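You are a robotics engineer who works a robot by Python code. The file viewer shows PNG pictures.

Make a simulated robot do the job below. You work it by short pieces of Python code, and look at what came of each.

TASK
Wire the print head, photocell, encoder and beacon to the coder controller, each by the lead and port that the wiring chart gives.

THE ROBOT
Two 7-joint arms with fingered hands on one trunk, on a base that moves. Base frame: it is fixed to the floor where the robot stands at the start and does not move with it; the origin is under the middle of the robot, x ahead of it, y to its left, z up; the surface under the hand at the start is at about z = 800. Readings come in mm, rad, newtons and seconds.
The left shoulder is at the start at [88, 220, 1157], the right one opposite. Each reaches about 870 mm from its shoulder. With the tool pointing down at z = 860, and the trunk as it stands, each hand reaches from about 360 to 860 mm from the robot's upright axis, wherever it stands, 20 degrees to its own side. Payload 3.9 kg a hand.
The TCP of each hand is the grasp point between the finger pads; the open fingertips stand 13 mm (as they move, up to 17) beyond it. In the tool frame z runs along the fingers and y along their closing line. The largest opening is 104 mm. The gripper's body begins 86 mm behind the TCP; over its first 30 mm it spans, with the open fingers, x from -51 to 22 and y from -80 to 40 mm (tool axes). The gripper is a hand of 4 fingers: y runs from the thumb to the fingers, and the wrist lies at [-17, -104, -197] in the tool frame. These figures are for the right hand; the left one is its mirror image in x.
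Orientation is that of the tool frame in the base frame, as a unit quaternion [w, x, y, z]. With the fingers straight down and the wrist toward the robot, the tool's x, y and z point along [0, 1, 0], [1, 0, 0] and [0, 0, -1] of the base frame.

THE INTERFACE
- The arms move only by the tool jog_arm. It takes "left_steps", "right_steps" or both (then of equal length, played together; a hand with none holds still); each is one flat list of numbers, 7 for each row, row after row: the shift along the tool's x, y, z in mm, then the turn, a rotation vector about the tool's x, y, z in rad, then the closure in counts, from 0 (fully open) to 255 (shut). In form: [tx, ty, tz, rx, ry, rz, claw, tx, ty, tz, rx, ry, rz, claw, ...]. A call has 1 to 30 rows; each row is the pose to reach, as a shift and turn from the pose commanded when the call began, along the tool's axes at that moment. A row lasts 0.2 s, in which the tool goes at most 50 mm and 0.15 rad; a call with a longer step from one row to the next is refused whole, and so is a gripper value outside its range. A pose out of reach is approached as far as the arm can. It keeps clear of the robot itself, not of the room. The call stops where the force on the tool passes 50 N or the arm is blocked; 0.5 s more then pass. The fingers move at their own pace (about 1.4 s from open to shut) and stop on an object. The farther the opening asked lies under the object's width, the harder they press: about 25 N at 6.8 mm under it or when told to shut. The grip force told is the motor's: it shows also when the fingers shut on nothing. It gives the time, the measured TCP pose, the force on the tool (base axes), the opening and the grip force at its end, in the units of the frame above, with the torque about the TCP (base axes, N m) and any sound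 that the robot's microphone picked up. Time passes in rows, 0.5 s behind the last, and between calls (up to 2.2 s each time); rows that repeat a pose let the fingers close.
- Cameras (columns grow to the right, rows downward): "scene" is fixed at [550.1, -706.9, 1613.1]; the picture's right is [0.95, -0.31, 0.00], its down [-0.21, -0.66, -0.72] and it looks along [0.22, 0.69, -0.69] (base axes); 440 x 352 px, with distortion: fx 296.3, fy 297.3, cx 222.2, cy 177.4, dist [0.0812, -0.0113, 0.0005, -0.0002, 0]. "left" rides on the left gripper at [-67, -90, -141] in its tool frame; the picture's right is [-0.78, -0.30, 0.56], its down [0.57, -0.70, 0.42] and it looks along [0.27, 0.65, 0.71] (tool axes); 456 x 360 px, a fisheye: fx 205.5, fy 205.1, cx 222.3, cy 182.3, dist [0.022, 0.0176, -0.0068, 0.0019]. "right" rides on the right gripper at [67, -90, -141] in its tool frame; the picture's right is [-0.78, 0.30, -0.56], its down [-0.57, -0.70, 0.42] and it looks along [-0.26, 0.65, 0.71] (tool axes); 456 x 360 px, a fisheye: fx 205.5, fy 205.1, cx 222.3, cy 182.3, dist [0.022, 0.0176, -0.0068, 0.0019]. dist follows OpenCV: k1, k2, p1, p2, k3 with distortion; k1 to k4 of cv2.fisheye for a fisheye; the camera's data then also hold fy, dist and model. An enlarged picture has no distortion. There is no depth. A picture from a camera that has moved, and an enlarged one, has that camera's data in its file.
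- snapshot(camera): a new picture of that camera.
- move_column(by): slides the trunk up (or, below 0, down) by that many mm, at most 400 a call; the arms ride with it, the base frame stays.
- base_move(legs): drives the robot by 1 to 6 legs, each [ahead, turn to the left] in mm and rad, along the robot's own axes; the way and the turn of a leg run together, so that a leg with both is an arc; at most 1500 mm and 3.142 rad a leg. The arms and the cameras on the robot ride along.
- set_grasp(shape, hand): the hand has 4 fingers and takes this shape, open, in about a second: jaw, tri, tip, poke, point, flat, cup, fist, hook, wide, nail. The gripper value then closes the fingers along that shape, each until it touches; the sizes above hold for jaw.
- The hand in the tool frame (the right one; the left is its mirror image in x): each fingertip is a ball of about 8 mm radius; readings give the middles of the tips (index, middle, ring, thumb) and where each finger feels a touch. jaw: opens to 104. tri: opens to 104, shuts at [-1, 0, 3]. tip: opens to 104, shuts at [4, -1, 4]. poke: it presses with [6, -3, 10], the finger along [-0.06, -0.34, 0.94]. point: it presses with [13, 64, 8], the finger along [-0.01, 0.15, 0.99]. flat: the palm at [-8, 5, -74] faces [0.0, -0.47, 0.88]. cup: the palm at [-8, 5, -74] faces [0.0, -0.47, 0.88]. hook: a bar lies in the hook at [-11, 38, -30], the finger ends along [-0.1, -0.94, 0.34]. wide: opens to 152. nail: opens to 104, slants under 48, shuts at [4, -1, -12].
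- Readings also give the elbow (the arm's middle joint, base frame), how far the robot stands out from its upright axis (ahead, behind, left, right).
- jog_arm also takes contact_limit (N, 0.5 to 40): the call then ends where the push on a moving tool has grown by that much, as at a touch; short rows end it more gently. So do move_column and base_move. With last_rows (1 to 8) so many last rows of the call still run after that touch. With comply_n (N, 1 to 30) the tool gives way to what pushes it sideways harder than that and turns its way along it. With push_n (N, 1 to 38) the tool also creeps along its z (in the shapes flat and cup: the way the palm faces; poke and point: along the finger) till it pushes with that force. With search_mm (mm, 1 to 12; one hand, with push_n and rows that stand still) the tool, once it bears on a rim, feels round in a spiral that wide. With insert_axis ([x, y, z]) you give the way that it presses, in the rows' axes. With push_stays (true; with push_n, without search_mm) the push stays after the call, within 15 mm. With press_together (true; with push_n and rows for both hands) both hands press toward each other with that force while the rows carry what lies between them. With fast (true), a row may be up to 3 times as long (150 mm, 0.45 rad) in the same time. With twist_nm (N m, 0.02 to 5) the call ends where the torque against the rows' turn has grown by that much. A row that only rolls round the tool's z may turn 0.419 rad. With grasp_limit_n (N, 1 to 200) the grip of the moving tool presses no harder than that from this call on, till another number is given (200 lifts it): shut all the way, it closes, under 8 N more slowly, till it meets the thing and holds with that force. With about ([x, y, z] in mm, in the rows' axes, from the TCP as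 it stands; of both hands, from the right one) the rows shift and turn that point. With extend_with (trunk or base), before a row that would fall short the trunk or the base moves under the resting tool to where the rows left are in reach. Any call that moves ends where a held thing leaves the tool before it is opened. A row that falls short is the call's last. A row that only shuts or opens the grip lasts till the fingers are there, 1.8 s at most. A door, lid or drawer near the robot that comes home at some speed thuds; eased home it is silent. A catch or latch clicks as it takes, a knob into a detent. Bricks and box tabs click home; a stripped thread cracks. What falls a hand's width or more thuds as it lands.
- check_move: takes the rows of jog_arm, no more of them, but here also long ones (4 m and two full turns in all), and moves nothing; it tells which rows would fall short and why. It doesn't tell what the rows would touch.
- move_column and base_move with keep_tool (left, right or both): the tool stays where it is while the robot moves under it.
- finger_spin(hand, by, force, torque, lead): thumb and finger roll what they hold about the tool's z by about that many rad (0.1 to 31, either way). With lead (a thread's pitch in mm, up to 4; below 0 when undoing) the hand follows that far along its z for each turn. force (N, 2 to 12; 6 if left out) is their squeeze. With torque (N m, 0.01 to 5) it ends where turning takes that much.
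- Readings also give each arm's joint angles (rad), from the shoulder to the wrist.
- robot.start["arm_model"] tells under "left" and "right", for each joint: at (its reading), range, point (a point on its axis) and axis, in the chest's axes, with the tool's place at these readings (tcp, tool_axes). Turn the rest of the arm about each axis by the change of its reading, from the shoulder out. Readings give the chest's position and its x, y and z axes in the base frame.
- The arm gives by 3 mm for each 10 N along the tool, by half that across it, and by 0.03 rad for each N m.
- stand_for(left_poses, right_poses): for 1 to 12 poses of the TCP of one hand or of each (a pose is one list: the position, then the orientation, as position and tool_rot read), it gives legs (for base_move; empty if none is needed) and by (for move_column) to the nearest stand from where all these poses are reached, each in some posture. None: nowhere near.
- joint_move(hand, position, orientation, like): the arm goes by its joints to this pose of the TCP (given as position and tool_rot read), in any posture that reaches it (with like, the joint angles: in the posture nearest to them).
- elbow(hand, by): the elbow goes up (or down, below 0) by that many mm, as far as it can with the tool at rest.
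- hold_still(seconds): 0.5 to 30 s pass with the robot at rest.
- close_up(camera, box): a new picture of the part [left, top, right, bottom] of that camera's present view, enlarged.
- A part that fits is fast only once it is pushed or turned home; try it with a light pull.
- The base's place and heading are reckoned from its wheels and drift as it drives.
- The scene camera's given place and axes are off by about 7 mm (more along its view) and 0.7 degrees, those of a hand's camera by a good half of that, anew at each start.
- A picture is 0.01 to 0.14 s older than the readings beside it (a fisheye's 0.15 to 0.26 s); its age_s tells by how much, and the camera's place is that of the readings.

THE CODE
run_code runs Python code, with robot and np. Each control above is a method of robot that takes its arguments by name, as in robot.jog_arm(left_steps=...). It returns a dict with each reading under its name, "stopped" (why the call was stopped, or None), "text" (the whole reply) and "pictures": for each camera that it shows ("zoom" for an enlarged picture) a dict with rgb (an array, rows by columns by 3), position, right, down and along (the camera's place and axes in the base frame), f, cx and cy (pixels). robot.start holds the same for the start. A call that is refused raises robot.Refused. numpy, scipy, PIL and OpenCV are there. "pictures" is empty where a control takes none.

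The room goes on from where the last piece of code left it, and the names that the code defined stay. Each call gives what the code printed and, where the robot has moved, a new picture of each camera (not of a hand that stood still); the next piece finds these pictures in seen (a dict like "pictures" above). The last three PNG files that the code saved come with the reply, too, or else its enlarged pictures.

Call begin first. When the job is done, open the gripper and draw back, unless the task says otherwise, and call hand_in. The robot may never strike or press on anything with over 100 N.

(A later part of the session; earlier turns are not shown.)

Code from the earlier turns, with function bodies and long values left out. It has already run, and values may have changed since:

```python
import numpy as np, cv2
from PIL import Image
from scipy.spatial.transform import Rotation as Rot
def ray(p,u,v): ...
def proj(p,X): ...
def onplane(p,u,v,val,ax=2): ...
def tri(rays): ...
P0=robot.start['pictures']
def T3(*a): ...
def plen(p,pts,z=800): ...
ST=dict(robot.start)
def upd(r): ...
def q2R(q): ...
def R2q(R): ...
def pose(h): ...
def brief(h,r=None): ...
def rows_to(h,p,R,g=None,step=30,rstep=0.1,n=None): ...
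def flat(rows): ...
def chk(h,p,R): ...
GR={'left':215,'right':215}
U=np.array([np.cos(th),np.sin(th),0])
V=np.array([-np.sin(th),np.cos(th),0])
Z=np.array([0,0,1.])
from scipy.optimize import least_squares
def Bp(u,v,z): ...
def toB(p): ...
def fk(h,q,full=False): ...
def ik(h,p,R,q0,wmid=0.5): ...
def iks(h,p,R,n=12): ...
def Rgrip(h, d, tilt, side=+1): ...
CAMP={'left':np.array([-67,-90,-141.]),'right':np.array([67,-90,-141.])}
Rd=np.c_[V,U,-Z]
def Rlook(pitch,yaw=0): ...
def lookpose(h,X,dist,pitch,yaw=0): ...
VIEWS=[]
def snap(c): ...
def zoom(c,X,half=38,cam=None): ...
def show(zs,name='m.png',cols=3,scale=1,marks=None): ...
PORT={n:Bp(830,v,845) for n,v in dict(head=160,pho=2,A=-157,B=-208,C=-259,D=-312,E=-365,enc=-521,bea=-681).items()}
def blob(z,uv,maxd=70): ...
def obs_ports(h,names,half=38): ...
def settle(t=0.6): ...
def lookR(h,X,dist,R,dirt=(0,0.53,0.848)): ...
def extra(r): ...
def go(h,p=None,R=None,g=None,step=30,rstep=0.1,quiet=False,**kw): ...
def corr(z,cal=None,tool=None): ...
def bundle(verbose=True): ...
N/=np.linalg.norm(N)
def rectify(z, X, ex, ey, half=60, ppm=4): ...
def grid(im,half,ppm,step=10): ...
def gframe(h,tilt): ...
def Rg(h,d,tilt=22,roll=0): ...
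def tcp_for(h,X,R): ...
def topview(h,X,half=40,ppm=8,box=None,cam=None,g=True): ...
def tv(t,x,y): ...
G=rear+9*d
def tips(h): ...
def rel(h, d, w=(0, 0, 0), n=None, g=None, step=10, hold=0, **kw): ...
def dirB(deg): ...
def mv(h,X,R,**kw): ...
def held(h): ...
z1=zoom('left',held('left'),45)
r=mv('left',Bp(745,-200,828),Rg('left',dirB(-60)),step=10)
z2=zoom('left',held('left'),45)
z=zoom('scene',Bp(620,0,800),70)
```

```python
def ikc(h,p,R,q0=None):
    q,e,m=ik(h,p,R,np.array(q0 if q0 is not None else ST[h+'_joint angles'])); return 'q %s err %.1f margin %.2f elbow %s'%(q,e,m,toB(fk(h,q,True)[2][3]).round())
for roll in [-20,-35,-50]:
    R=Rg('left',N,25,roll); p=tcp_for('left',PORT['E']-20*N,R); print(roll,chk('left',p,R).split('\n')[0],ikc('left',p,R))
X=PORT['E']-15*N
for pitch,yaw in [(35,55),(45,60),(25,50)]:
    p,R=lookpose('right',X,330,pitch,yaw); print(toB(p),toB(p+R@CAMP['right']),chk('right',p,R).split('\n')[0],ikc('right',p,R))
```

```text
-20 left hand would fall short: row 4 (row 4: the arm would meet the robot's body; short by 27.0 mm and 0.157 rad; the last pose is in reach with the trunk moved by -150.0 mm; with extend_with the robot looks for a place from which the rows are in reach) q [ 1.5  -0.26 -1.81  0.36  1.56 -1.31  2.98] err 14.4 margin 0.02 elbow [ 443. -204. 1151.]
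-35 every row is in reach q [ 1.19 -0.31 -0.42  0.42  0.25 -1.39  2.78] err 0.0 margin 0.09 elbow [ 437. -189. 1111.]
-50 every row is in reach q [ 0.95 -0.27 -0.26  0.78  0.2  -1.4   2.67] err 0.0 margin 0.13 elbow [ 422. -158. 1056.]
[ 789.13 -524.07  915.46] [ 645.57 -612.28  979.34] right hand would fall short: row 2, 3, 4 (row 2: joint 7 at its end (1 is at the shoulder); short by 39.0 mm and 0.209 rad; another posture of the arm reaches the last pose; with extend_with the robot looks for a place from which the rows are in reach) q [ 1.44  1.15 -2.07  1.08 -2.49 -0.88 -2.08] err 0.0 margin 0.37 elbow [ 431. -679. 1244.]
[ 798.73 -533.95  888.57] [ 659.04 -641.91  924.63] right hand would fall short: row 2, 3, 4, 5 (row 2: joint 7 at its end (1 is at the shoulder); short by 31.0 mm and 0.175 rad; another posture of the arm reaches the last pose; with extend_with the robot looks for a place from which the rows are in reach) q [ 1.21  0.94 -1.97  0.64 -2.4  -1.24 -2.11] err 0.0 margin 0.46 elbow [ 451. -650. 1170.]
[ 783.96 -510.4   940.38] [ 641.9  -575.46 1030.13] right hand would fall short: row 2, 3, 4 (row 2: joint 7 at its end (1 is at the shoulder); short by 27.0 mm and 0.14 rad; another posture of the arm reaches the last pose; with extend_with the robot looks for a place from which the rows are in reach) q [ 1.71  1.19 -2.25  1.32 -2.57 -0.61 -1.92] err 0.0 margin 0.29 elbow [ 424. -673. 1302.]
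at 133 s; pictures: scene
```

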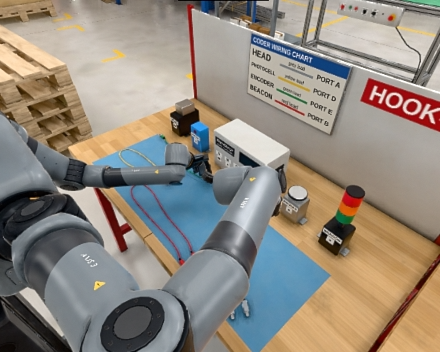

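```python
CAMAX={h:(q2R(robot.start[h+'_tool_rot']).T@np.c_[P0[h]['right'],P0[h]['down'],P0[h]['along']]) for h in['left','right']}
def camat(h,p,R):
    c=dict(P0[h]); A=R@CAMAX[h]; c['position']=p+R@CAMP[h]; c['right'],c['down'],c['along']=A.T; return c
def viewposes(h,X,Cpos,yaws,pitches,rolls=(0,)):
    out=[]
    for yaw in yaws:
        for pitch in pitches:
          for ro in rolls:
            R=Rlook(pitch,yaw); R=R@Rot.from_rotvec(np.array([0,.6,.8])*np.radians(ro)).as_matrix(); p=Cpos-R@CAMP[h]; uv=proj(camat(h,p,R),X)
            uu=uv[0] if h=='right' else 445-uv[0]
            if not(70<uu<175 and 60<uv[1]<300): continue
            q,e,m=ik(h,p,R,np.array(ST[h+'_joint angles']))
            if e<1: out.append((p,R,q)); print(len(out)-1,yaw,pitch,ro,'tcp',toB(p).round(),uv.round(),q,'m %.2f'%m)
    return out
vp=viewposes('right',X,Bp(620,-590,960),[15,25,35],[25,35,45])
```

```text
0 15 25 0 tcp [ 774. -618.  870.] [83. 83.] [ 0.98  1.45 -1.47  1.46 -2.28 -0.08 -2.33] m 0.58
1 25 25 0 tcp [ 776. -591.  870.] [116.  99.] [ 1.3   1.37 -1.89  1.39 -2.32 -0.27 -2.22] m 0.54
2 25 35 0 tcp [ 788. -585.  896.] [ 94. 128.] [ 1.08  1.41 -1.62  1.38 -2.18 -0.38 -2.45] m 0.55
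3 25 45 0 tcp [ 796. -582.  924.] [ 72. 157.] [ 0.95  1.41 -1.49  1.37 -2.05 -0.53 -2.62] m 0.38
4 35 25 0 tcp [ 774. -564.  870.] [146. 116.] [ 1.42  1.29 -2.04  1.33 -2.42 -0.43 -2.13] m 0.44
5 35 35 0 tcp [ 785. -556.  896.] [124. 145.] [ 1.23  1.34 -1.8   1.33 -2.34 -0.51 -2.29] m 0.52
6 35 45 0 tcp [ 792. -551.  924.] [103. 175.] [ 1.06  1.36 -1.6   1.32 -2.26 -0.62 -2.42] m 0.59
at 133 s; pictures: none, as the robot has not moved
```

```python
def jpath(h,q1,n=8):
    q0=np.array(ST[h+'_joint angles'])
    for s in np.linspace(0,1,n):
        p,R,J=fk(h,q0+(q1-q0)*s,True); print('  tcp',toB(p).round(),'cam',toB(p+R@CAMP[h]).round(),'wrist',toB(J[5]).round(),'elb',toB(J[3]).round())
def jm(h,p,R,q):
    r=upd(robot.joint_move(hand=h,position=[float(x) for x in p],orientation=R2q(R),like=[float(x) for x in q]))
    print(h,'B',toB(pose(h)[0]),'q',np.array(r[h+'_joint angles']),r['stopped'] or '',extra(r) or ''); return r
vp=viewposes('right',X,Bp(595,-595,965),[35],[35]); p,R,q=vp[0]; jpath('right',q)
r=jm('right',p,R,q)
r=mv('left',Bp(740,-260,855),Rg('left',dirB(-30),25,-25),step=10,rstep=0.06)
RE=Rg('left',N,25,-48)
r=mv('left',PORT['E']-55*N,RE,step=10,rstep=0.06); settle(1); print(ST['left_fingertips'],ST.get('left_touch'))
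zl=zoom('left',PORT['E']-25*N,55); zr=zoom('right',PORT['E']-25*N,38); show([zl,zr],scale=1.5)
```

```text
0 35 35 0 tcp [ 760. -561.  901.] [133. 149.] [ 1.19  1.44 -1.75  1.44 -2.36 -0.49 -2.32] m 0.51
  tcp [ 620. -562. 1020.] cam [ 530. -495. 1161.] wrist [ 515. -579. 1217.] elb [ 238. -757. 1310.]
  tcp [ 665. -571. 1010.] cam [ 556. -510. 1140.] wrist [ 538. -595. 1192.] elb [ 258. -756. 1308.]
  tcp [ 702. -578.  999.] cam [ 576. -524. 1116.] wrist [ 557. -611. 1165.] elb [ 278. -754. 1303.]
  tcp [ 732. -581.  985.] cam [ 592. -539. 1089.] wrist [ 574. -627. 1135.] elb [ 297. -751. 1295.]
  tcp [ 754. -581.  969.] cam [ 601. -553. 1060.] wrist [ 588. -643. 1104.] elb [ 315. -748. 1284.]
  tcp [ 766. -577.  949.] cam [ 605. -566. 1030.] wrist [ 598. -659. 1071.] elb [ 332. -744. 1271.]
  tcp [ 768. -570.  927.] cam [ 603. -580.  998.] wrist [ 604. -674. 1037.] elb [ 346. -740. 1254.]
  tcp [ 760. -561.  901.] cam [ 595. -595.  965.] wrist [ 607. -689. 1002.] elb [ 359. -735. 1236.]
right B [ 760.12 -560.36  900.6 ] q [ 1.17  1.44 -1.73  1.44 -2.36 -0.48 -2.32]  
left B [ 735.35 -254.9   855.8 ] err 2.5 0.007 F [ 0.05 -0.13  0.3 ] gap 5.4 grip 7.0 q [ 0.66  0.17 -0.73  1.48  0.29 -1.72  2.34] elb [397. -32. 992.]  
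left B [ 775.57 -364.39  852.  ] err 1.6 0.007 F [ 1.34 -0.68 -0.2 ] gap 5.1 grip 7.4 q [ 0.85 -0.05 -0.68  1.1   0.49 -1.48  2.92] elb [ 424. -100. 1028.]  
[[-8.6, 8.8, 3.4], [11.3, -2.1, -58.0], [30.0, -5.6, -63.2], [0.6, -13.2, 2.3]] [[-5.2, 5.9, 6.4], None, None, [-0.7, -6.5, 5.4]]
at 142 s; pictures: scene, right, left, m.png
```

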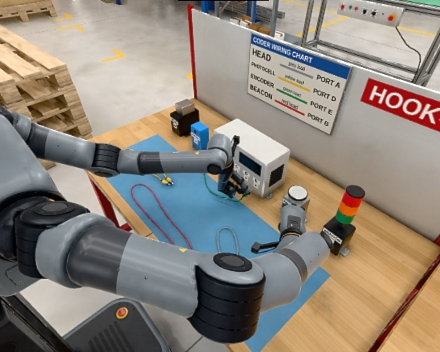

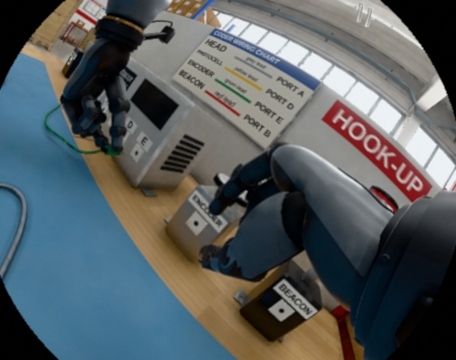

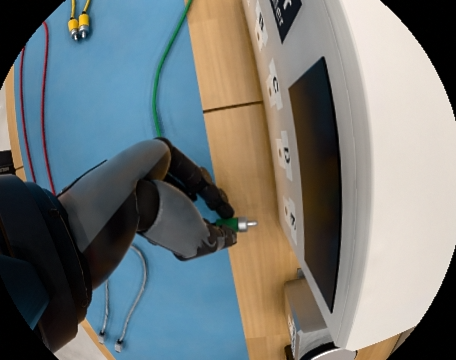

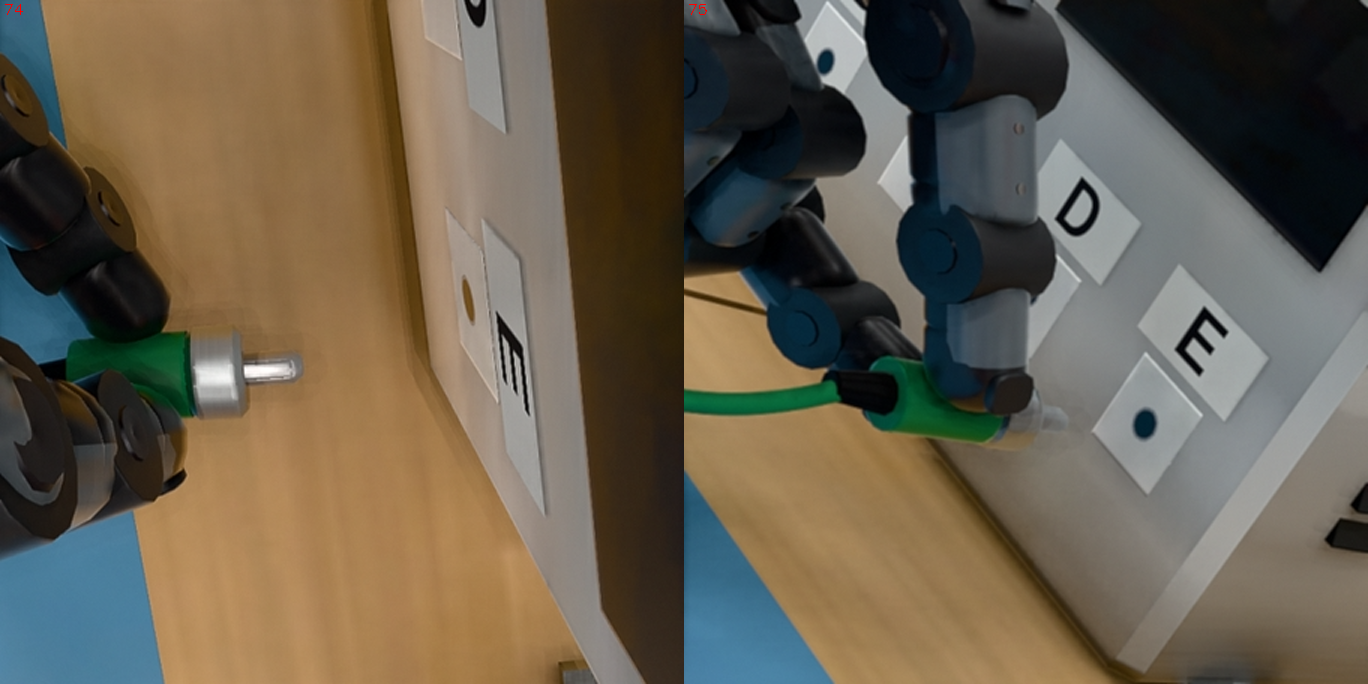

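```python
RP=dict(pin=2.35,col=6.7,body=6.5); SP=dict(pin=10.0,col=18.0,body=38.0,rel=47.5)
def overlay(z,tip,d,scale=3,crop=None,extra_pts=(),on=True):
    y=corr(z); im=cv2.resize(np.ascontiguousarray(z['rgb']),None,fx=scale,fy=scale,interpolation=cv2.INTER_CUBIC)
    P=lambda X:(proj(y,X)+0.5)*scale-0.5
    def pl(pts,col): cv2.polylines(im,[np.round(np.array([P(x) for x in pts])*16).astype(np.int32)],False,col,1,cv2.LINE_AA,4)
    vw=tip-20*d-y['position']; e1=np.cross(d,vw); e1/=np.linalg.norm(e1); e2=np.cross(d,e1)
    if on:
        for s0,s1,r0,r1 in [(2.3,SP['pin'],RP['pin'],RP['pin']),(SP['pin'],SP['col'],RP['col'],RP['col']),(SP['col'],SP['body'],RP['body'],RP['body']),(SP['body'],SP['rel'],3.7,2.6)]:
            for sg in(1,-1): pl([tip-s0*d+sg*r0*e1,tip-s1*d+sg*r1*e1],(255,0,255))
        for s,r in [(SP['pin'],RP['col']),(SP['body'],RP['body']),(SP['rel'],2.6)]:
            pl([tip-s*d+r*(np.cos(a)*e1+np.sin(a)*e2) for a in np.linspace(0,2*np.pi,33)],(255,0,255))
        c=tip-RP['pin']*d; e3=np.cross(vw,e1); e3/=np.linalg.norm(e3)
        pl([c+RP['pin']*(np.cos(a)*e1+np.sin(a)*e3) for a in np.linspace(0,2*np.pi,25)],(255,0,255))
    for X in extra_pts: cv2.drawMarker(im,tuple(int(round(a)) for a in P(X)),(255,255,0),cv2.MARKER_CROSS,11,1)
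    c=P(tip-12*d if crop is None else crop); W=680
    x0=int(np.clip(c[0]-W/2,0,im.shape[1]-W)); y0=int(np.clip(c[1]-W/2*0.8,0,im.shape[0]-int(W*0.8)))
    return {'rgb':im[y0:y0+int(W*0.8),x0:x0+W],'id':z['id'],'z':z,'off':(x0,y0),'scale':scale}
def oray(o,x,y):
    return ray(corr(o['z']),(x+o['off'][0]+0.5)/o['scale']-0.5,(y+o['off'][1]+0.5)/o['scale']-0.5)
s15=lambda z,x,y: ray(corr(z),(x+.5)/1.5-.5,(y+.5)/1.5-.5)
H,e=tri([s15(zl,468,298),s15(zr,1144-684,423)]); print('hole',toB(H),e,toB(PORT['E']))
T,e=tri([s15(zl,303,367),s15(zr,1068-684,421)]); print('tip',toB(T),e)
z=VIEWS[67]; a=onplane(corr(z),553/1.5,298/1.5,806.8); b=onplane(corr(z),257/1.5,339/1.5,806.8); print(np.linalg.norm(a-b))
o0=overlay(z,a,(a-b)/np.linalg.norm(a-b),2)
ol=overlay(zl,T,N,3,extra_pts=[H]); orr=overlay(zr,T,N,3,extra_pts=[H]); show([ol,orr,o0],cols=2)
```

```text
hole [ 835.45 -363.17  850.  ] [0.54, 0.54] [ 834.81 -363.34  850.43]
tip [ 808.93 -371.38  850.13] [0.25, 0.25]
38.29866100779034
at 142 s; pictures: m.png
```

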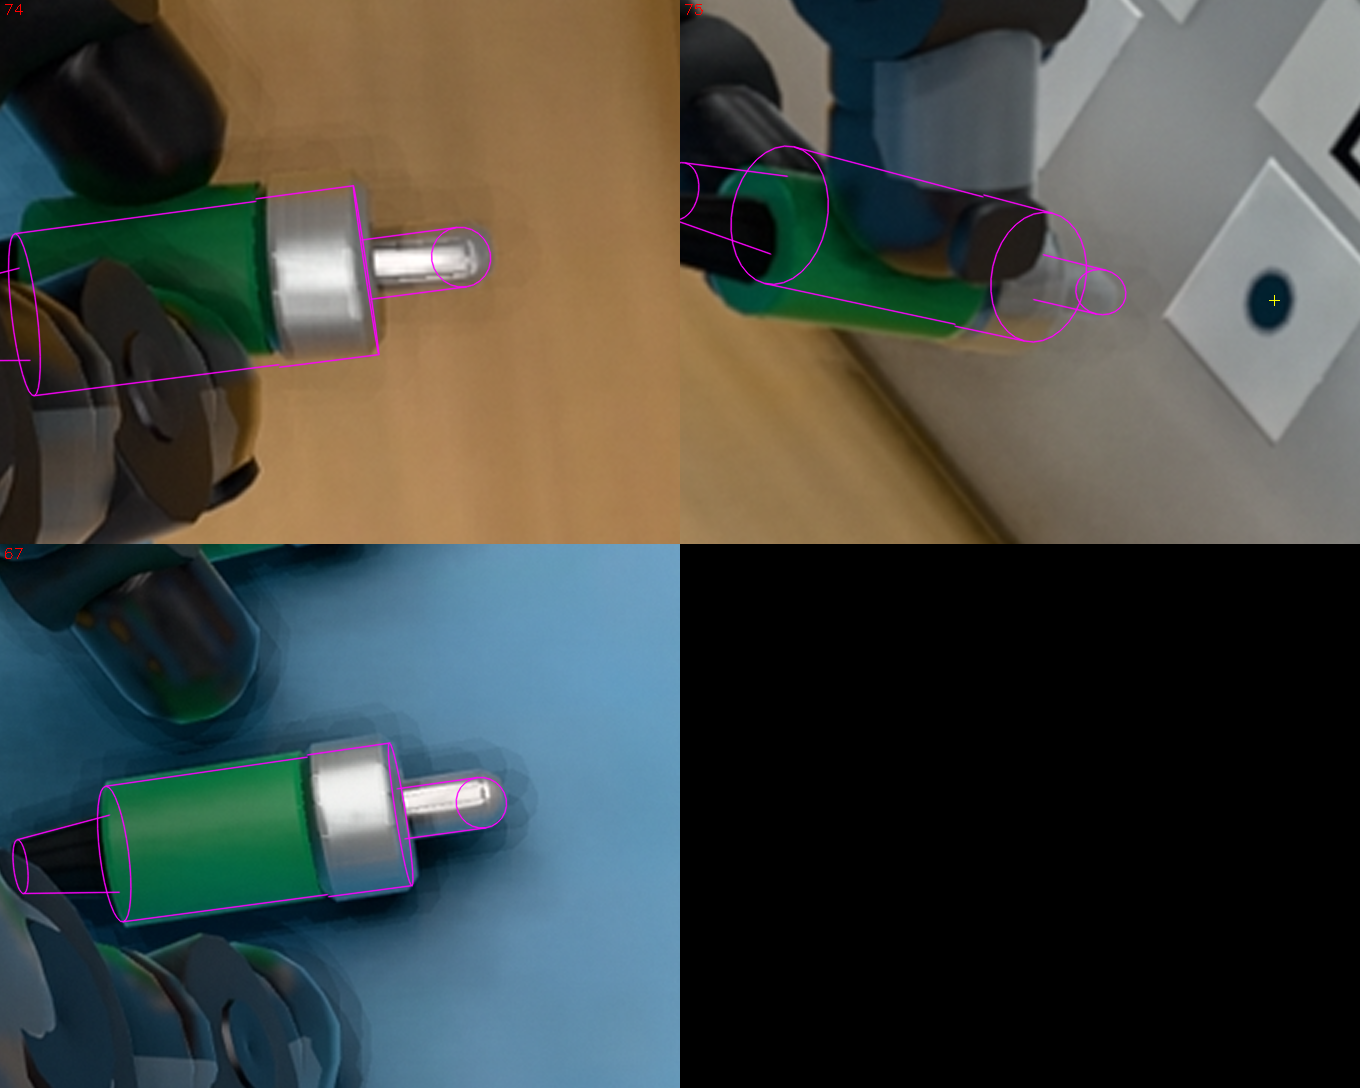

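```python
RP.update(pin=2.5,col=7.3,body=6.95)
def fitplug(items,T0,d0):
    e1=np.cross(d0,Z); e1/=np.linalg.norm(e1); e2=np.cross(e1,d0)
    def un(x):
        d=d0+x[3]*e1+x[4]*e2; return T0+x[:3],d/np.linalg.norm(d)
    def f(x):
        T,d=un(x); res=[]
        for o,kind,par,px,py in items:
            oo,r=oray(o,px,py); k=0 if o['z']['cam']==items[0][0]['z']['cam'] else 1
            if k: oo=oo+x[5:8]
            if kind=='e':
                n=np.cross(r,d); n/=np.linalg.norm(n); res.append(abs((T-oo)@n)-RP[par])
            elif kind=='p':
                res+=list(np.cross(T-par*d-oo,r)*0.7)
            elif kind=='r':
                s,rad=par; a=np.cross(d,Z);a/=np.linalg.norm(a);b=np.cross(d,a); an=np.linspace(0,2*np.pi,720)
                Pp=T-s*d+rad*(np.cos(an)[:,None]*a+np.sin(an)[:,None]*b); res.append(np.linalg.norm(np.cross(Pp-oo,r),axis=1).min())
        return np.r_[res,x[5:8]*0.3]
    s=least_squares(f,np.zeros(8),x_scale=[1,1,1,.03,.03,1,1,1],diff_step=None); T,d=un(s.x); b=toB(d)
    print('tip',toB(T),'yaw %.1f pitch %.1f'%(np.degrees(np.arctan2(b[1],b[0])),np.degrees(np.arcsin(b[2]))),'res',s.fun)
    return T,d
it=[(ol,'e','body',40,199),(ol,'e','body',255,184),(ol,'e','body',268,354),(ol,'e','col',320,179),(ol,'e','col',320,360),(ol,'p',0,492,255),
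    (orr,'e','body',65,314),(orr,'e','body',265,338),(orr,'e','body',90,166),(orr,'e','body',140,172),(orr,'p',2.5,422,294),(orr,'p',38,72,238)]
T,d=fitplug(it,T,N)
ol=overlay(zl,T,d,3,extra_pts=[H]); orr=overlay(zr,T,d,3,extra_pts=[H]); show([ol,orr],cols=2)
```

```text
tip [ 809.02 -371.78  850.16] yaw -1.6 pitch 5.8 res [-0.11  0.   -0.31 -0.28  0.01  0.13  0.02  0.02  0.16 -0.08 -0.05  0.22 -0.04 -0.06 -0.18 -0.05  0.08  0.16  0.07  0.01 -0.08]
at 142 s; pictures: m.png
```

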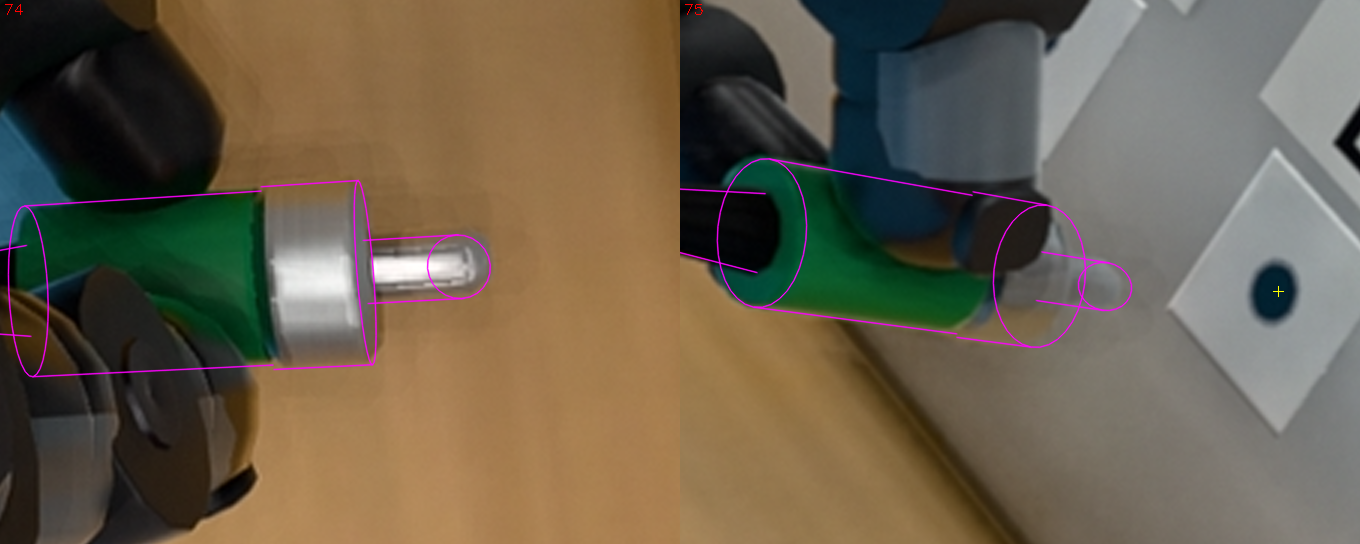

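```python
INH={}
def setplug(h,T,d):
    p,R=pose(h); INH[h]=(R.T@(T-p),R.T@d)
def plugnow(h):
    p,R=pose(h); return p+R@INH[h][0],R@INH[h][1]
def align(h,Tt,dt=None,step=5,roll=0):
    dt=N if dt is None else dt
    p,R=pose(h); T,d=plugnow(h); ax=np.cross(d,dt); s=np.linalg.norm(ax); w=ax/max(s,1e-9)*np.arctan2(s,d@dt)
    Q=Rot.from_rotvec(dt*np.radians(roll))*Rot.from_rotvec(w)
    R1=Q.as_matrix()@R; p1=Tt-R1@INH[h][0]
    r=rel(h,p1-p,Q.as_rotvec(),step=step,hold=2); settle(0.6)
    T,d=plugnow(h); print(' tip-target',toB(T-Tt),'dir',np.degrees(toB(d-dt)),'q',np.array(ST[h+'_joint angles'])); return r
setplug('left',T,d)
r=align('left',H-7*N)
def look2(h,o,X,hb=(50,38),H=None):
    T,d=plugnow(h); za=zoom(h,X,hb[0]); zb=zoom(o,X,hb[1])
    a=overlay(za,T,d,3,extra_pts=[] if H is None else [H]); b=overlay(zb,T,d,3,extra_pts=[] if H is None else [H])
    a2=overlay(za,T,d,3,on=False); b2=overlay(zb,T,d,3,on=False)
    show([a,b,a2,b2],cols=2); return a,b
ol,orr=look2('left','right',H-15*N,H=H)
```

```text
left B [ 793.69 -357.15  854.6 ] F [ 0.33 -0.25  0.  ] gap 6.1 grip 7.3  
 tip-target [-1.19 -0.18 -0.81] dir [ 0.   -0.21  0.07] q [ 1.02 -0.02 -0.73  0.9   0.73 -1.46  2.93]
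at 146 s; pictures: scene, left, m.png
```

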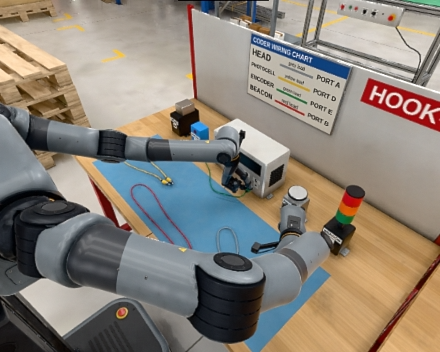

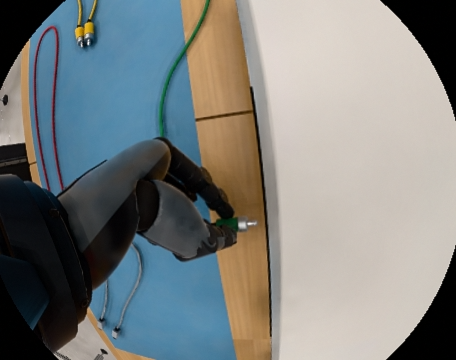

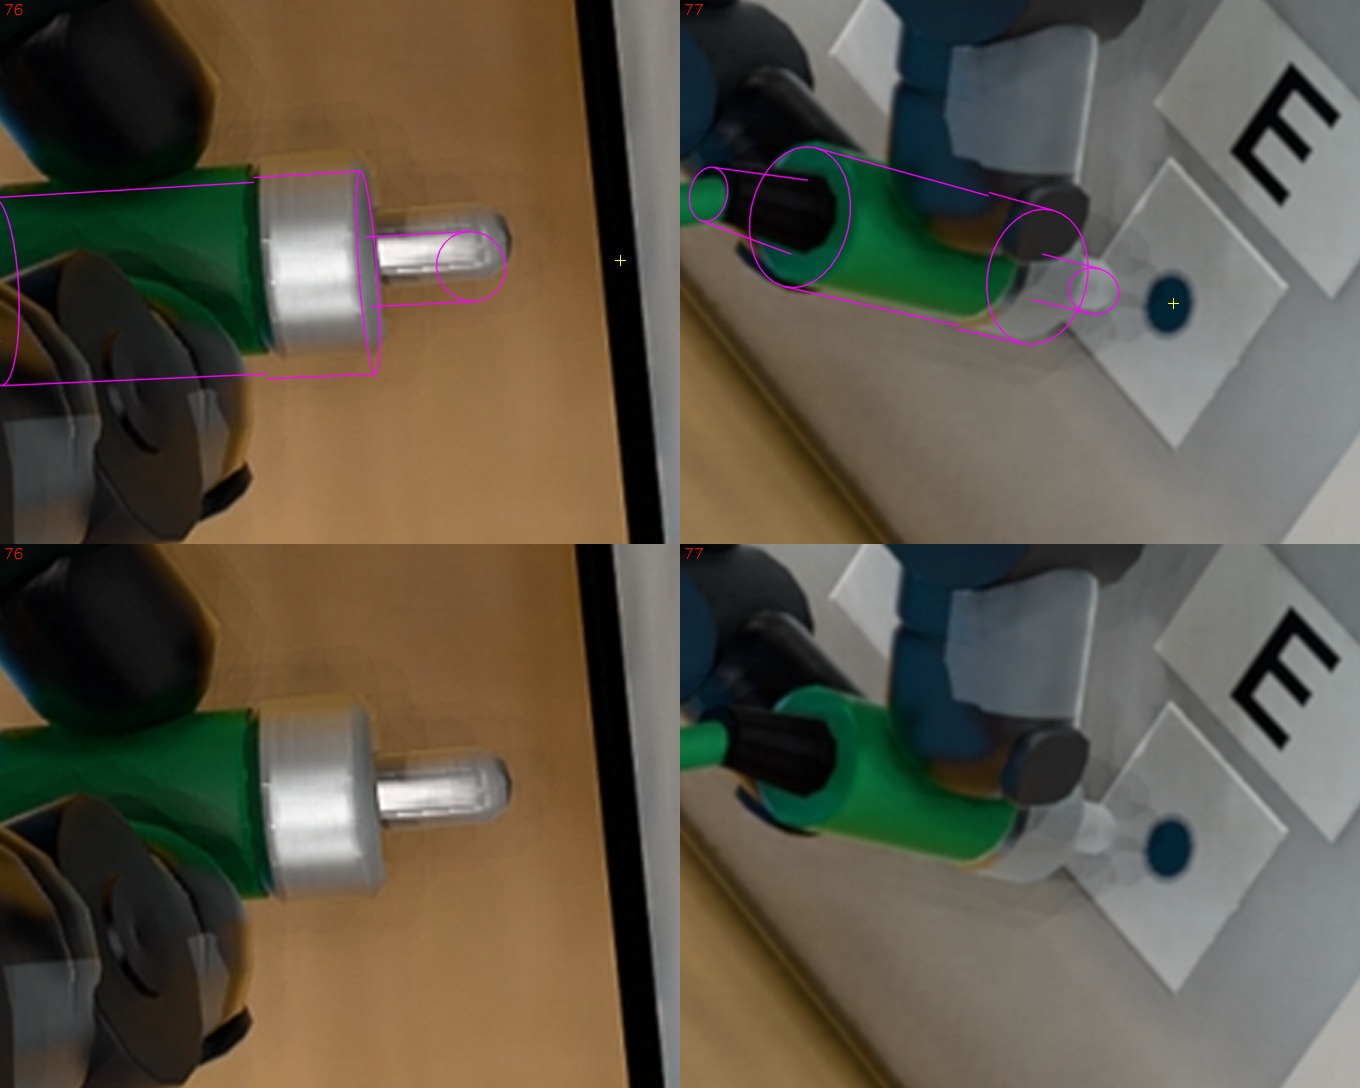

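```python
it=[(ol,'e','body',40,181),(ol,'e','body',250,166),(ol,'e','body',265,353),(ol,'e','col',320,155),(ol,'e','col',320,357),(ol,'p',0,512,242),
    (orr,'e','body',130,288),(orr,'e','body',280,318),(orr,'e','body',150,144),(orr,'e','body',190,155),(orr,'p',2.5,413,283),(orr,'p',38,128,213)]
T,d=fitplug(it,*plugnow('left')); setplug('left',T,d)
o,rr=oray(orr,1169-680,303); print('hole on face',toB(o+rr*((H-o)@N)/(rr@N)),toB(H))
```

```text
tip [ 827.96 -361.62  849.09] yaw 1.4 pitch -0.1 res [ 0.04 -0.12 -0.21 -0.08 -0.02 -0.08  0.   -0.01  0.23 -0.04  0.12  0.12 -0.04  0.04  0.07  0.01 -0.05 -0.12 -0.11  0.02 -0.08]
hole on face [ 835.45 -362.68  849.66] [ 835.45 -363.17  850.  ]
at 146 s; pictures: none, as the robot has not moved
```

```python
H=Bp(835.45,-362.9,849.8)
r=align('left',H-4*N)
r=rel('left',N*16,step=0.8,contact_limit=4); settle(0.5); print('tip-H',toB(plugnow('left')[0]-H),toB(ST['left_mean force']))
ol,orr=look2('left','right',H-10*N,H=H)
```

```text
left B [ 799.17 -356.78  854.8 ] F [-0.01  0.22  1.1 ] gap 6.1 grip 7.5  
 tip-target [ 1.88  0.75 -0.38] dir [-0.   -0.05 -0.23] q [ 1.05 -0.03 -0.73  0.86  0.74 -1.45  2.9 ]
left B [ 807.47 -357.72  855.7 ] F [-0.12  0.49  0.4 ] gap 0.0 grip 7.9 stopped in row 13 (left hand): the held thing left the tool; the commanded pose is now the measured one ['stopped in row 13 (left hand): the held thing left the tool; the commanded pose is now the measured one']
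tip-H [6.06 0.27 0.32] [-0.35  0.31 -0.14]
at 154 s; pictures: scene, left, m.png
```

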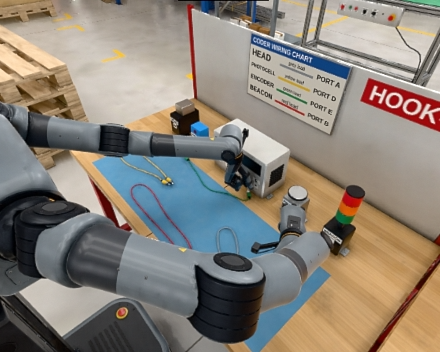

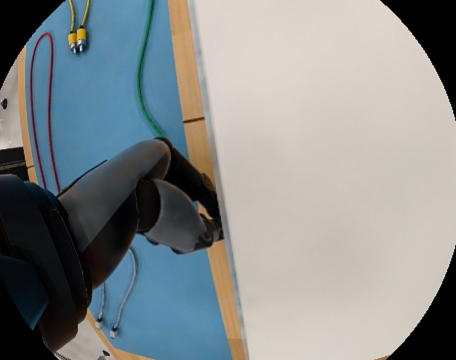

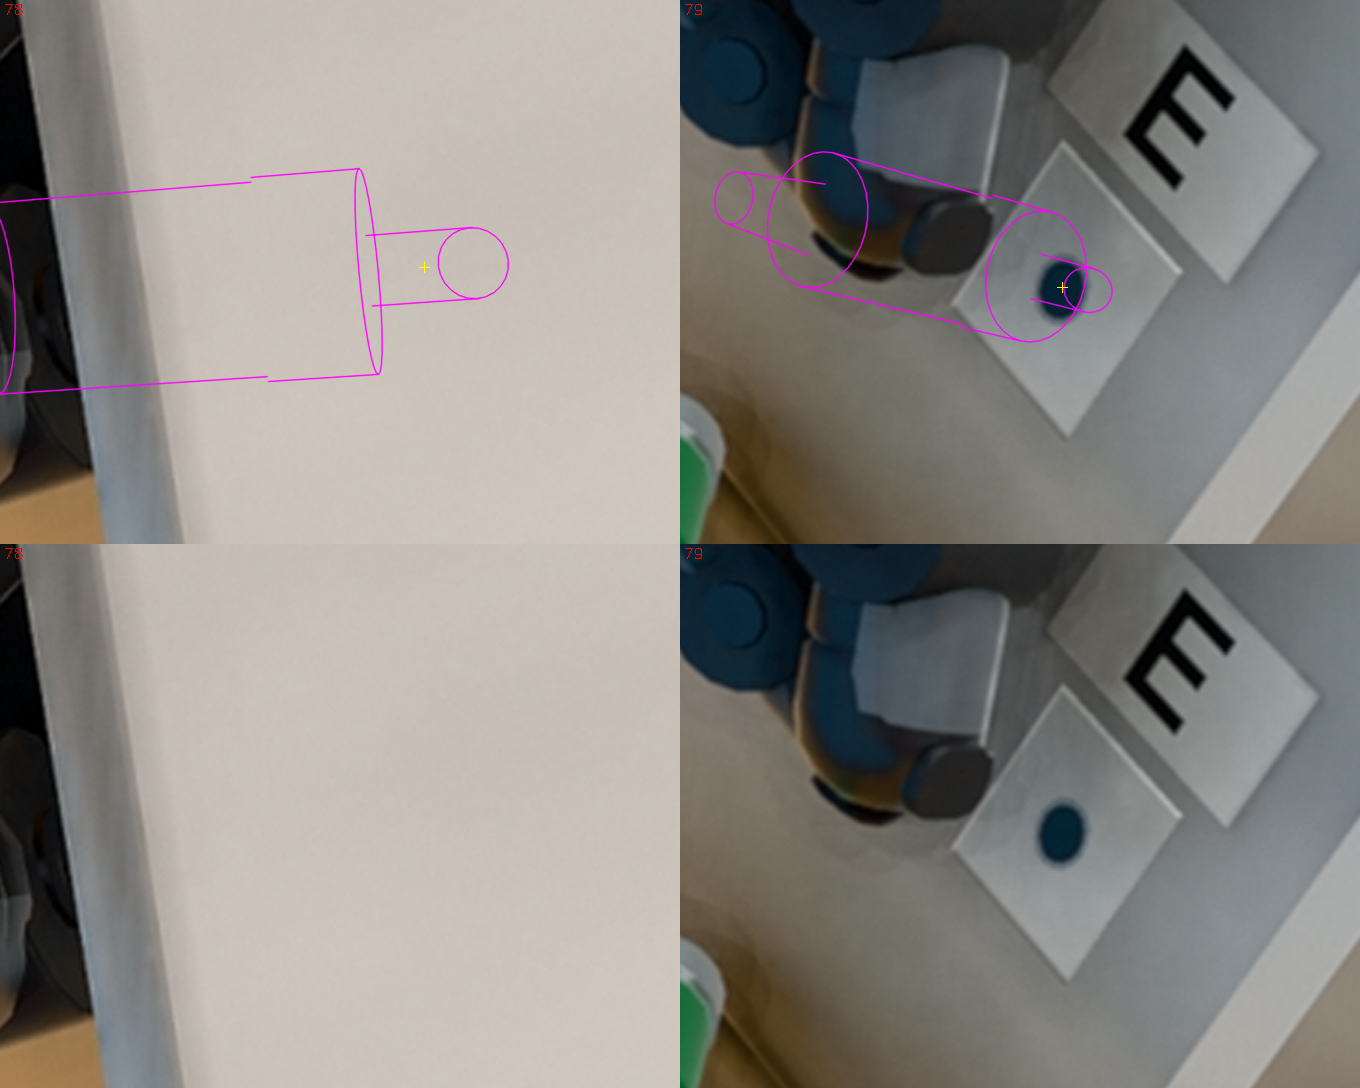

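```python
r=rel('left',-N*60+Z*20,step=15)
r=go('left',Bp(680,-200,930),Rlook(10,-10),g=190); settle()
t=topview('left',Bp(790,-350,807),60,6); t2=topview('right',Bp(790,-350,807),60,6); z=zoom('scene',Bp(700,-150,800),80); show([t,t2,z],cols=2)
```

```text
left B [ 748.   -357.37  877.1 ] F [-0.03  0.45 -0.5 ] gap 0.0 grip 15.9  
left B [ 678.67 -201.34  929.  ] err 2.1 0.004 F [ 1.    0.55 -0.2 ] gap 22.9 grip 0.1 q [ 0.87  0.96 -1.24  2.14  0.3  -1.18  1.37] elb [ 397.  159. 1115.]
at 165 s; pictures: scene, left, m.png
```

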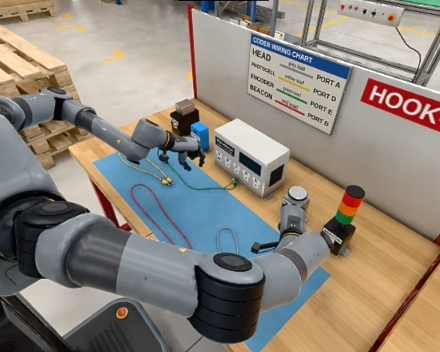

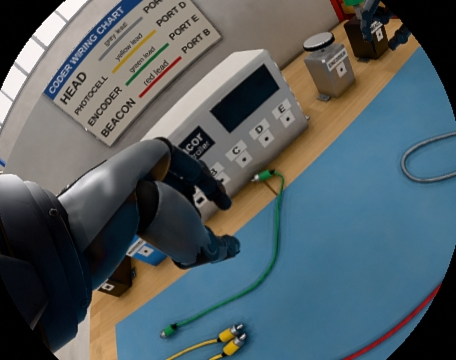

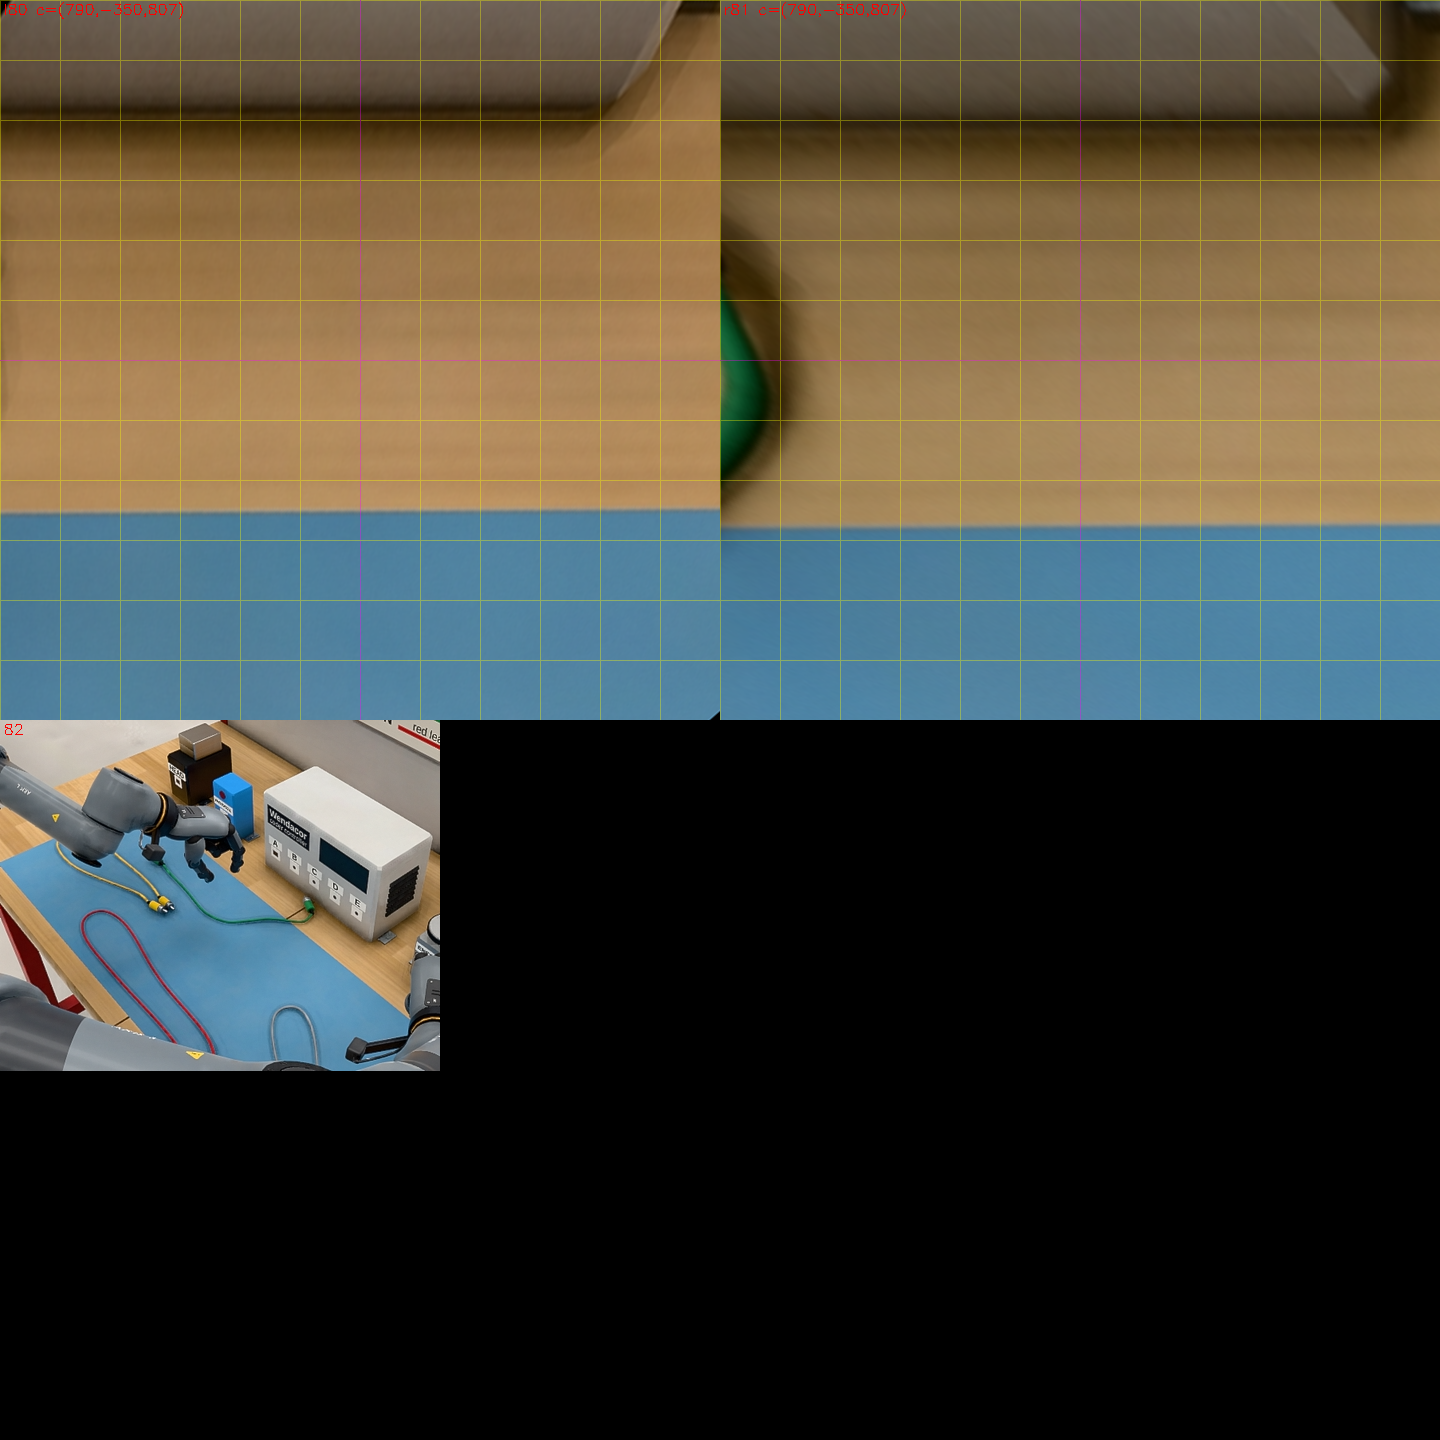

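```python
def projN(c,P):
    d=P-c['position']; x=d@c['right']; y=d@c['down']; z=d@c['along']; f=c['f']; fy=c.get('fy',f)
    if c.get('model')=='fisheye':
        r=np.hypot(x,y)+1e-9; t=np.arctan2(r,z); k=c['dist']; td=t*(1+k[0]*t**2+k[1]*t**4+k[2]*t**6+k[3]*t**8)
        return c['cx']+f*td*x/r,c['cy']+fy*td*y/r
    bad=z<1; x=x/z;y=y/z
    if c.get('model')=='radial':
        k=c['dist']; r2=x*x+y*y; s=1+k[0]*r2+k[1]*r2**2; x=x*s;y=y*s
    return np.where(bad,-99,c['cx']+f*x),c['cy']+fy*y
def benchmap(cams,u=(390,880),v=(-760,380),ppm=1.2,z=804,name='map.png'):
    us=np.arange(u[1],u[0],-1/ppm); vs=np.arange(v[1],v[0],-1/ppm)
    P=us[:,None,None]*U+vs[None,:,None]*V+z*Z; out=np.zeros(P.shape[:2]+(3,),np.uint8)
    for c in cams:
        y=corr(c); mu,mv_=projN(y,P); Hh,W=c['rgb'].shape[:2]; ok=(mu>0)&(mu<W-1)&(mv_>0)&(mv_<Hh-1)
        im=cv2.remap(np.ascontiguousarray(c['rgb']),mu.astype(np.float32),mv_.astype(np.float32),cv2.INTER_CUBIC); out[ok]=im[ok]
    for a in range(int(np.ceil(u[0]/100))*100,u[1],100):
        y=int((u[1]-a)*ppm); out[y,::4]=(255,255,0); cv2.putText(out,str(a),(2,y-2),0,0.4,(255,0,0),1)
    for a in range(int(np.ceil(v[0]/100))*100,v[1],100):
        x=int((v[1]-a)*ppm); out[::4,x]=(255,255,0); cv2.putText(out,str(a),(x+2,10),0,0.4,(255,0,0),1)
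    Image.fromarray(out).save(name)
def hsnap(h):
    c=dict(snap(h)); c['cam']=h
    if h!='scene': c['tool']=pose(h)
    return c
def scenemap(**kw):
    c=hsnap('scene'); benchmap([c]+[zoom('scene',Bp(620,v,800),hb,c) for v,hb in[(-600,80),(-300,70),(0,60),(200,50)]],**kw)
c=hsnap('left'); benchmap([c,zoom('left',Bp(740,-180,800),90,c),zoom('left',Bp(630,-50,800),70,c)],v=(-450,250),ppm=1.8,name='map2.png')
scenemap()
z=VIEWS[82]; print('top corner',toB(onplane(z,264,790-720,835*1.0,0)) if 0 else '')
o,d=ray(z,380,872-720); print(toB(o+d*((Bp(830,0,0)-o)@U)/(d@U))); o,d=ray(z,373,939-720); print(toB(o+d*((Bp(830,0,0)-o)@U)/(d@U)))
```

```text
top corner 
[ 830.   -400.97  948.19]
[ 830.   -405.55  801.18]
at 165 s; pictures: map2.png, map.png
```

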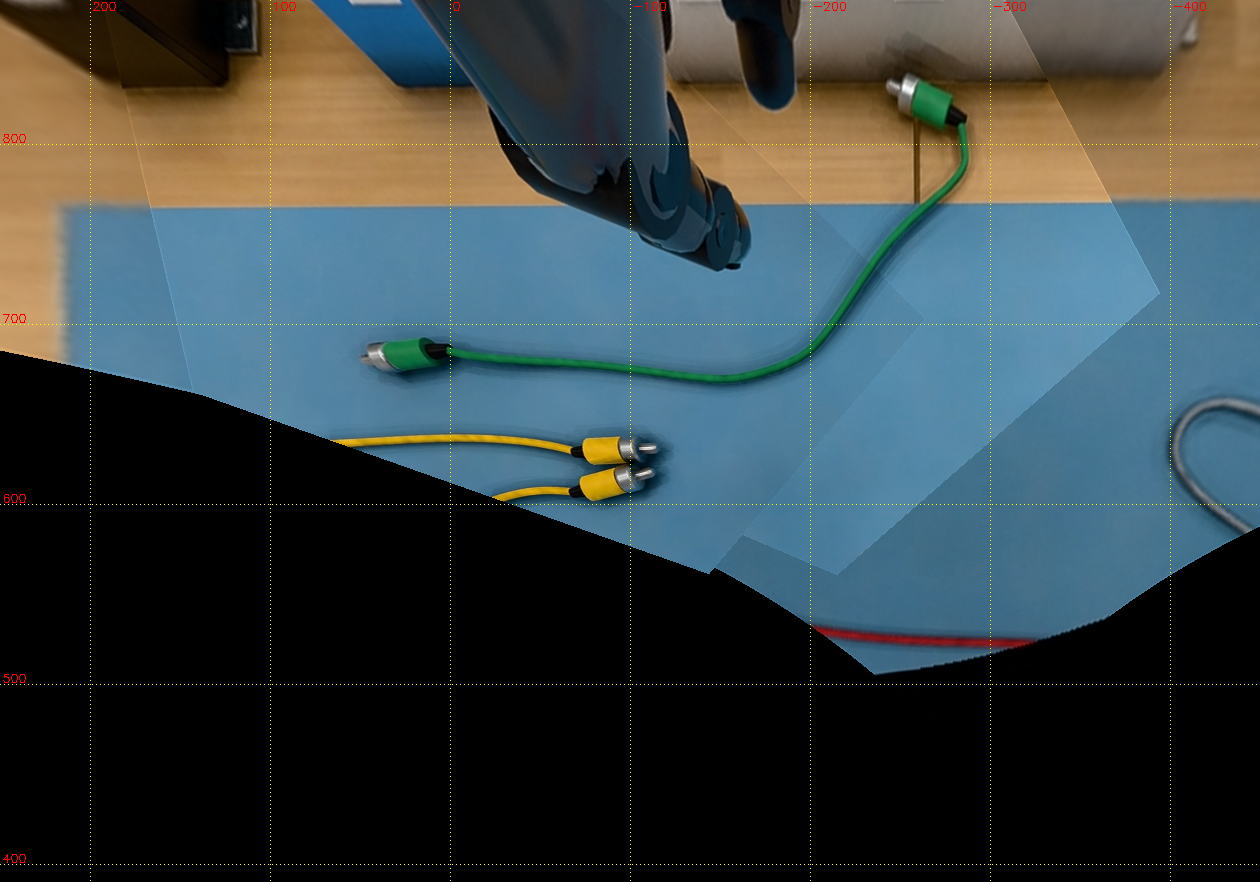

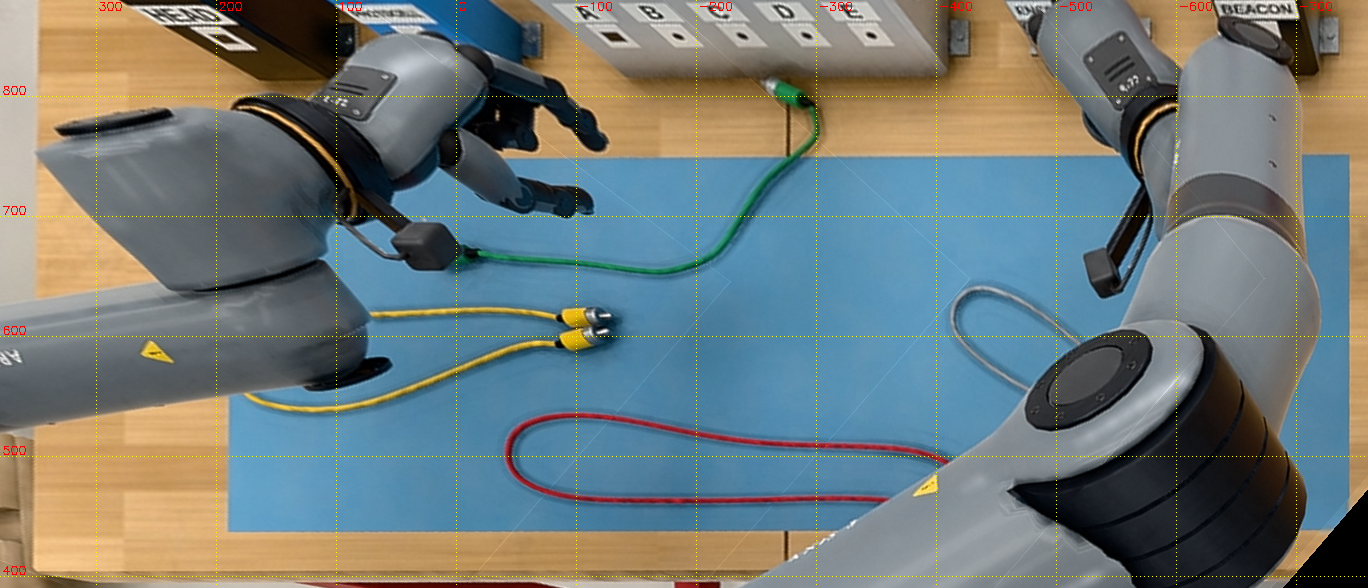

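```python
SH={'left':'tip','right':'tip'}
GT={'tip':(np.array([4.05,-0.85,3.2]),np.array([8.1,30.6,1.5])),'nail':(np.array([4.2,-1.2,-12.7]),np.array([7.6,29.5,1.3]))}
def shape(h,s): SH[h]=s; GR[h]=0; return upd(robot.set_grasp(shape=s,hand=h))
def gframe(h,tilt,side=1):
    m=np.array([1,1,1.]) if h=='right' else np.array([-1,1,1.])
    c,yg=GT[SH[h]]; yg=yg/np.linalg.norm(yg)
    xg=np.array([1,0,0.])-yg*yg[0]; xg/=np.linalg.norm(xg); zg=np.cross(xg,yg); a=np.radians(tilt); xg=xg*side
    d=(np.cos(a)*xg+np.sin(a)*zg)*m; dn=(-np.sin(a)*xg+np.cos(a)*zg)*m
    return c*m,d,dn
def Rg(h,d,tilt=22,roll=0,side=1):
    c,dt,dn=gframe(h,tilt,side); d=np.array(d,float)/np.linalg.norm(d)
    down=-Z+d*(Z@d); down/=np.linalg.norm(down)
    down=Rot.from_rotvec(d*np.radians(roll)).apply(down)
    return np.c_[d,down,np.cross(d,down)]@np.c_[dt,dn,np.cross(dt,dn)].T
r=go('left',Bp(660,-50,950),Rd)
shape('left','nail')
R=Rg('left',dirB(95),0,0,-1)
r=mv('left',Bp(650,20,880),R,g=190); settle(1); print(ST['left_fingertips'],ST['left_finger_gap'])
t=topview('left',Bp(683,25,807),40,8); show([t])
```

```text
left B [662.09 -49.64 949.7 ] err 2.1 0.002 F [-0.17 -0.14  0.2 ] gap 22.9 grip 0.0 q [ 0.78  1.4  -1.07  2.28  0.69 -1.09  1.28] elb [ 321.  226. 1192.]  
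left B [650.05  26.35 867.3 ] err 1.8 0.005 F [ 0.93 -0.62 -1.2 ] gap 35.6 grip 0.0 q [ 0.58  1.4  -1.13  2.19  0.37 -1.1   1.64] elb [ 293.  234. 1164.]  
[[-9.3, 20.7, -12.2], [11.0, -3.8, -45.9], [30.0, -6.9, -53.9], [0.0, -22.5, -13.1]] 26.6
at 170 s; pictures: scene, left, m.png
```

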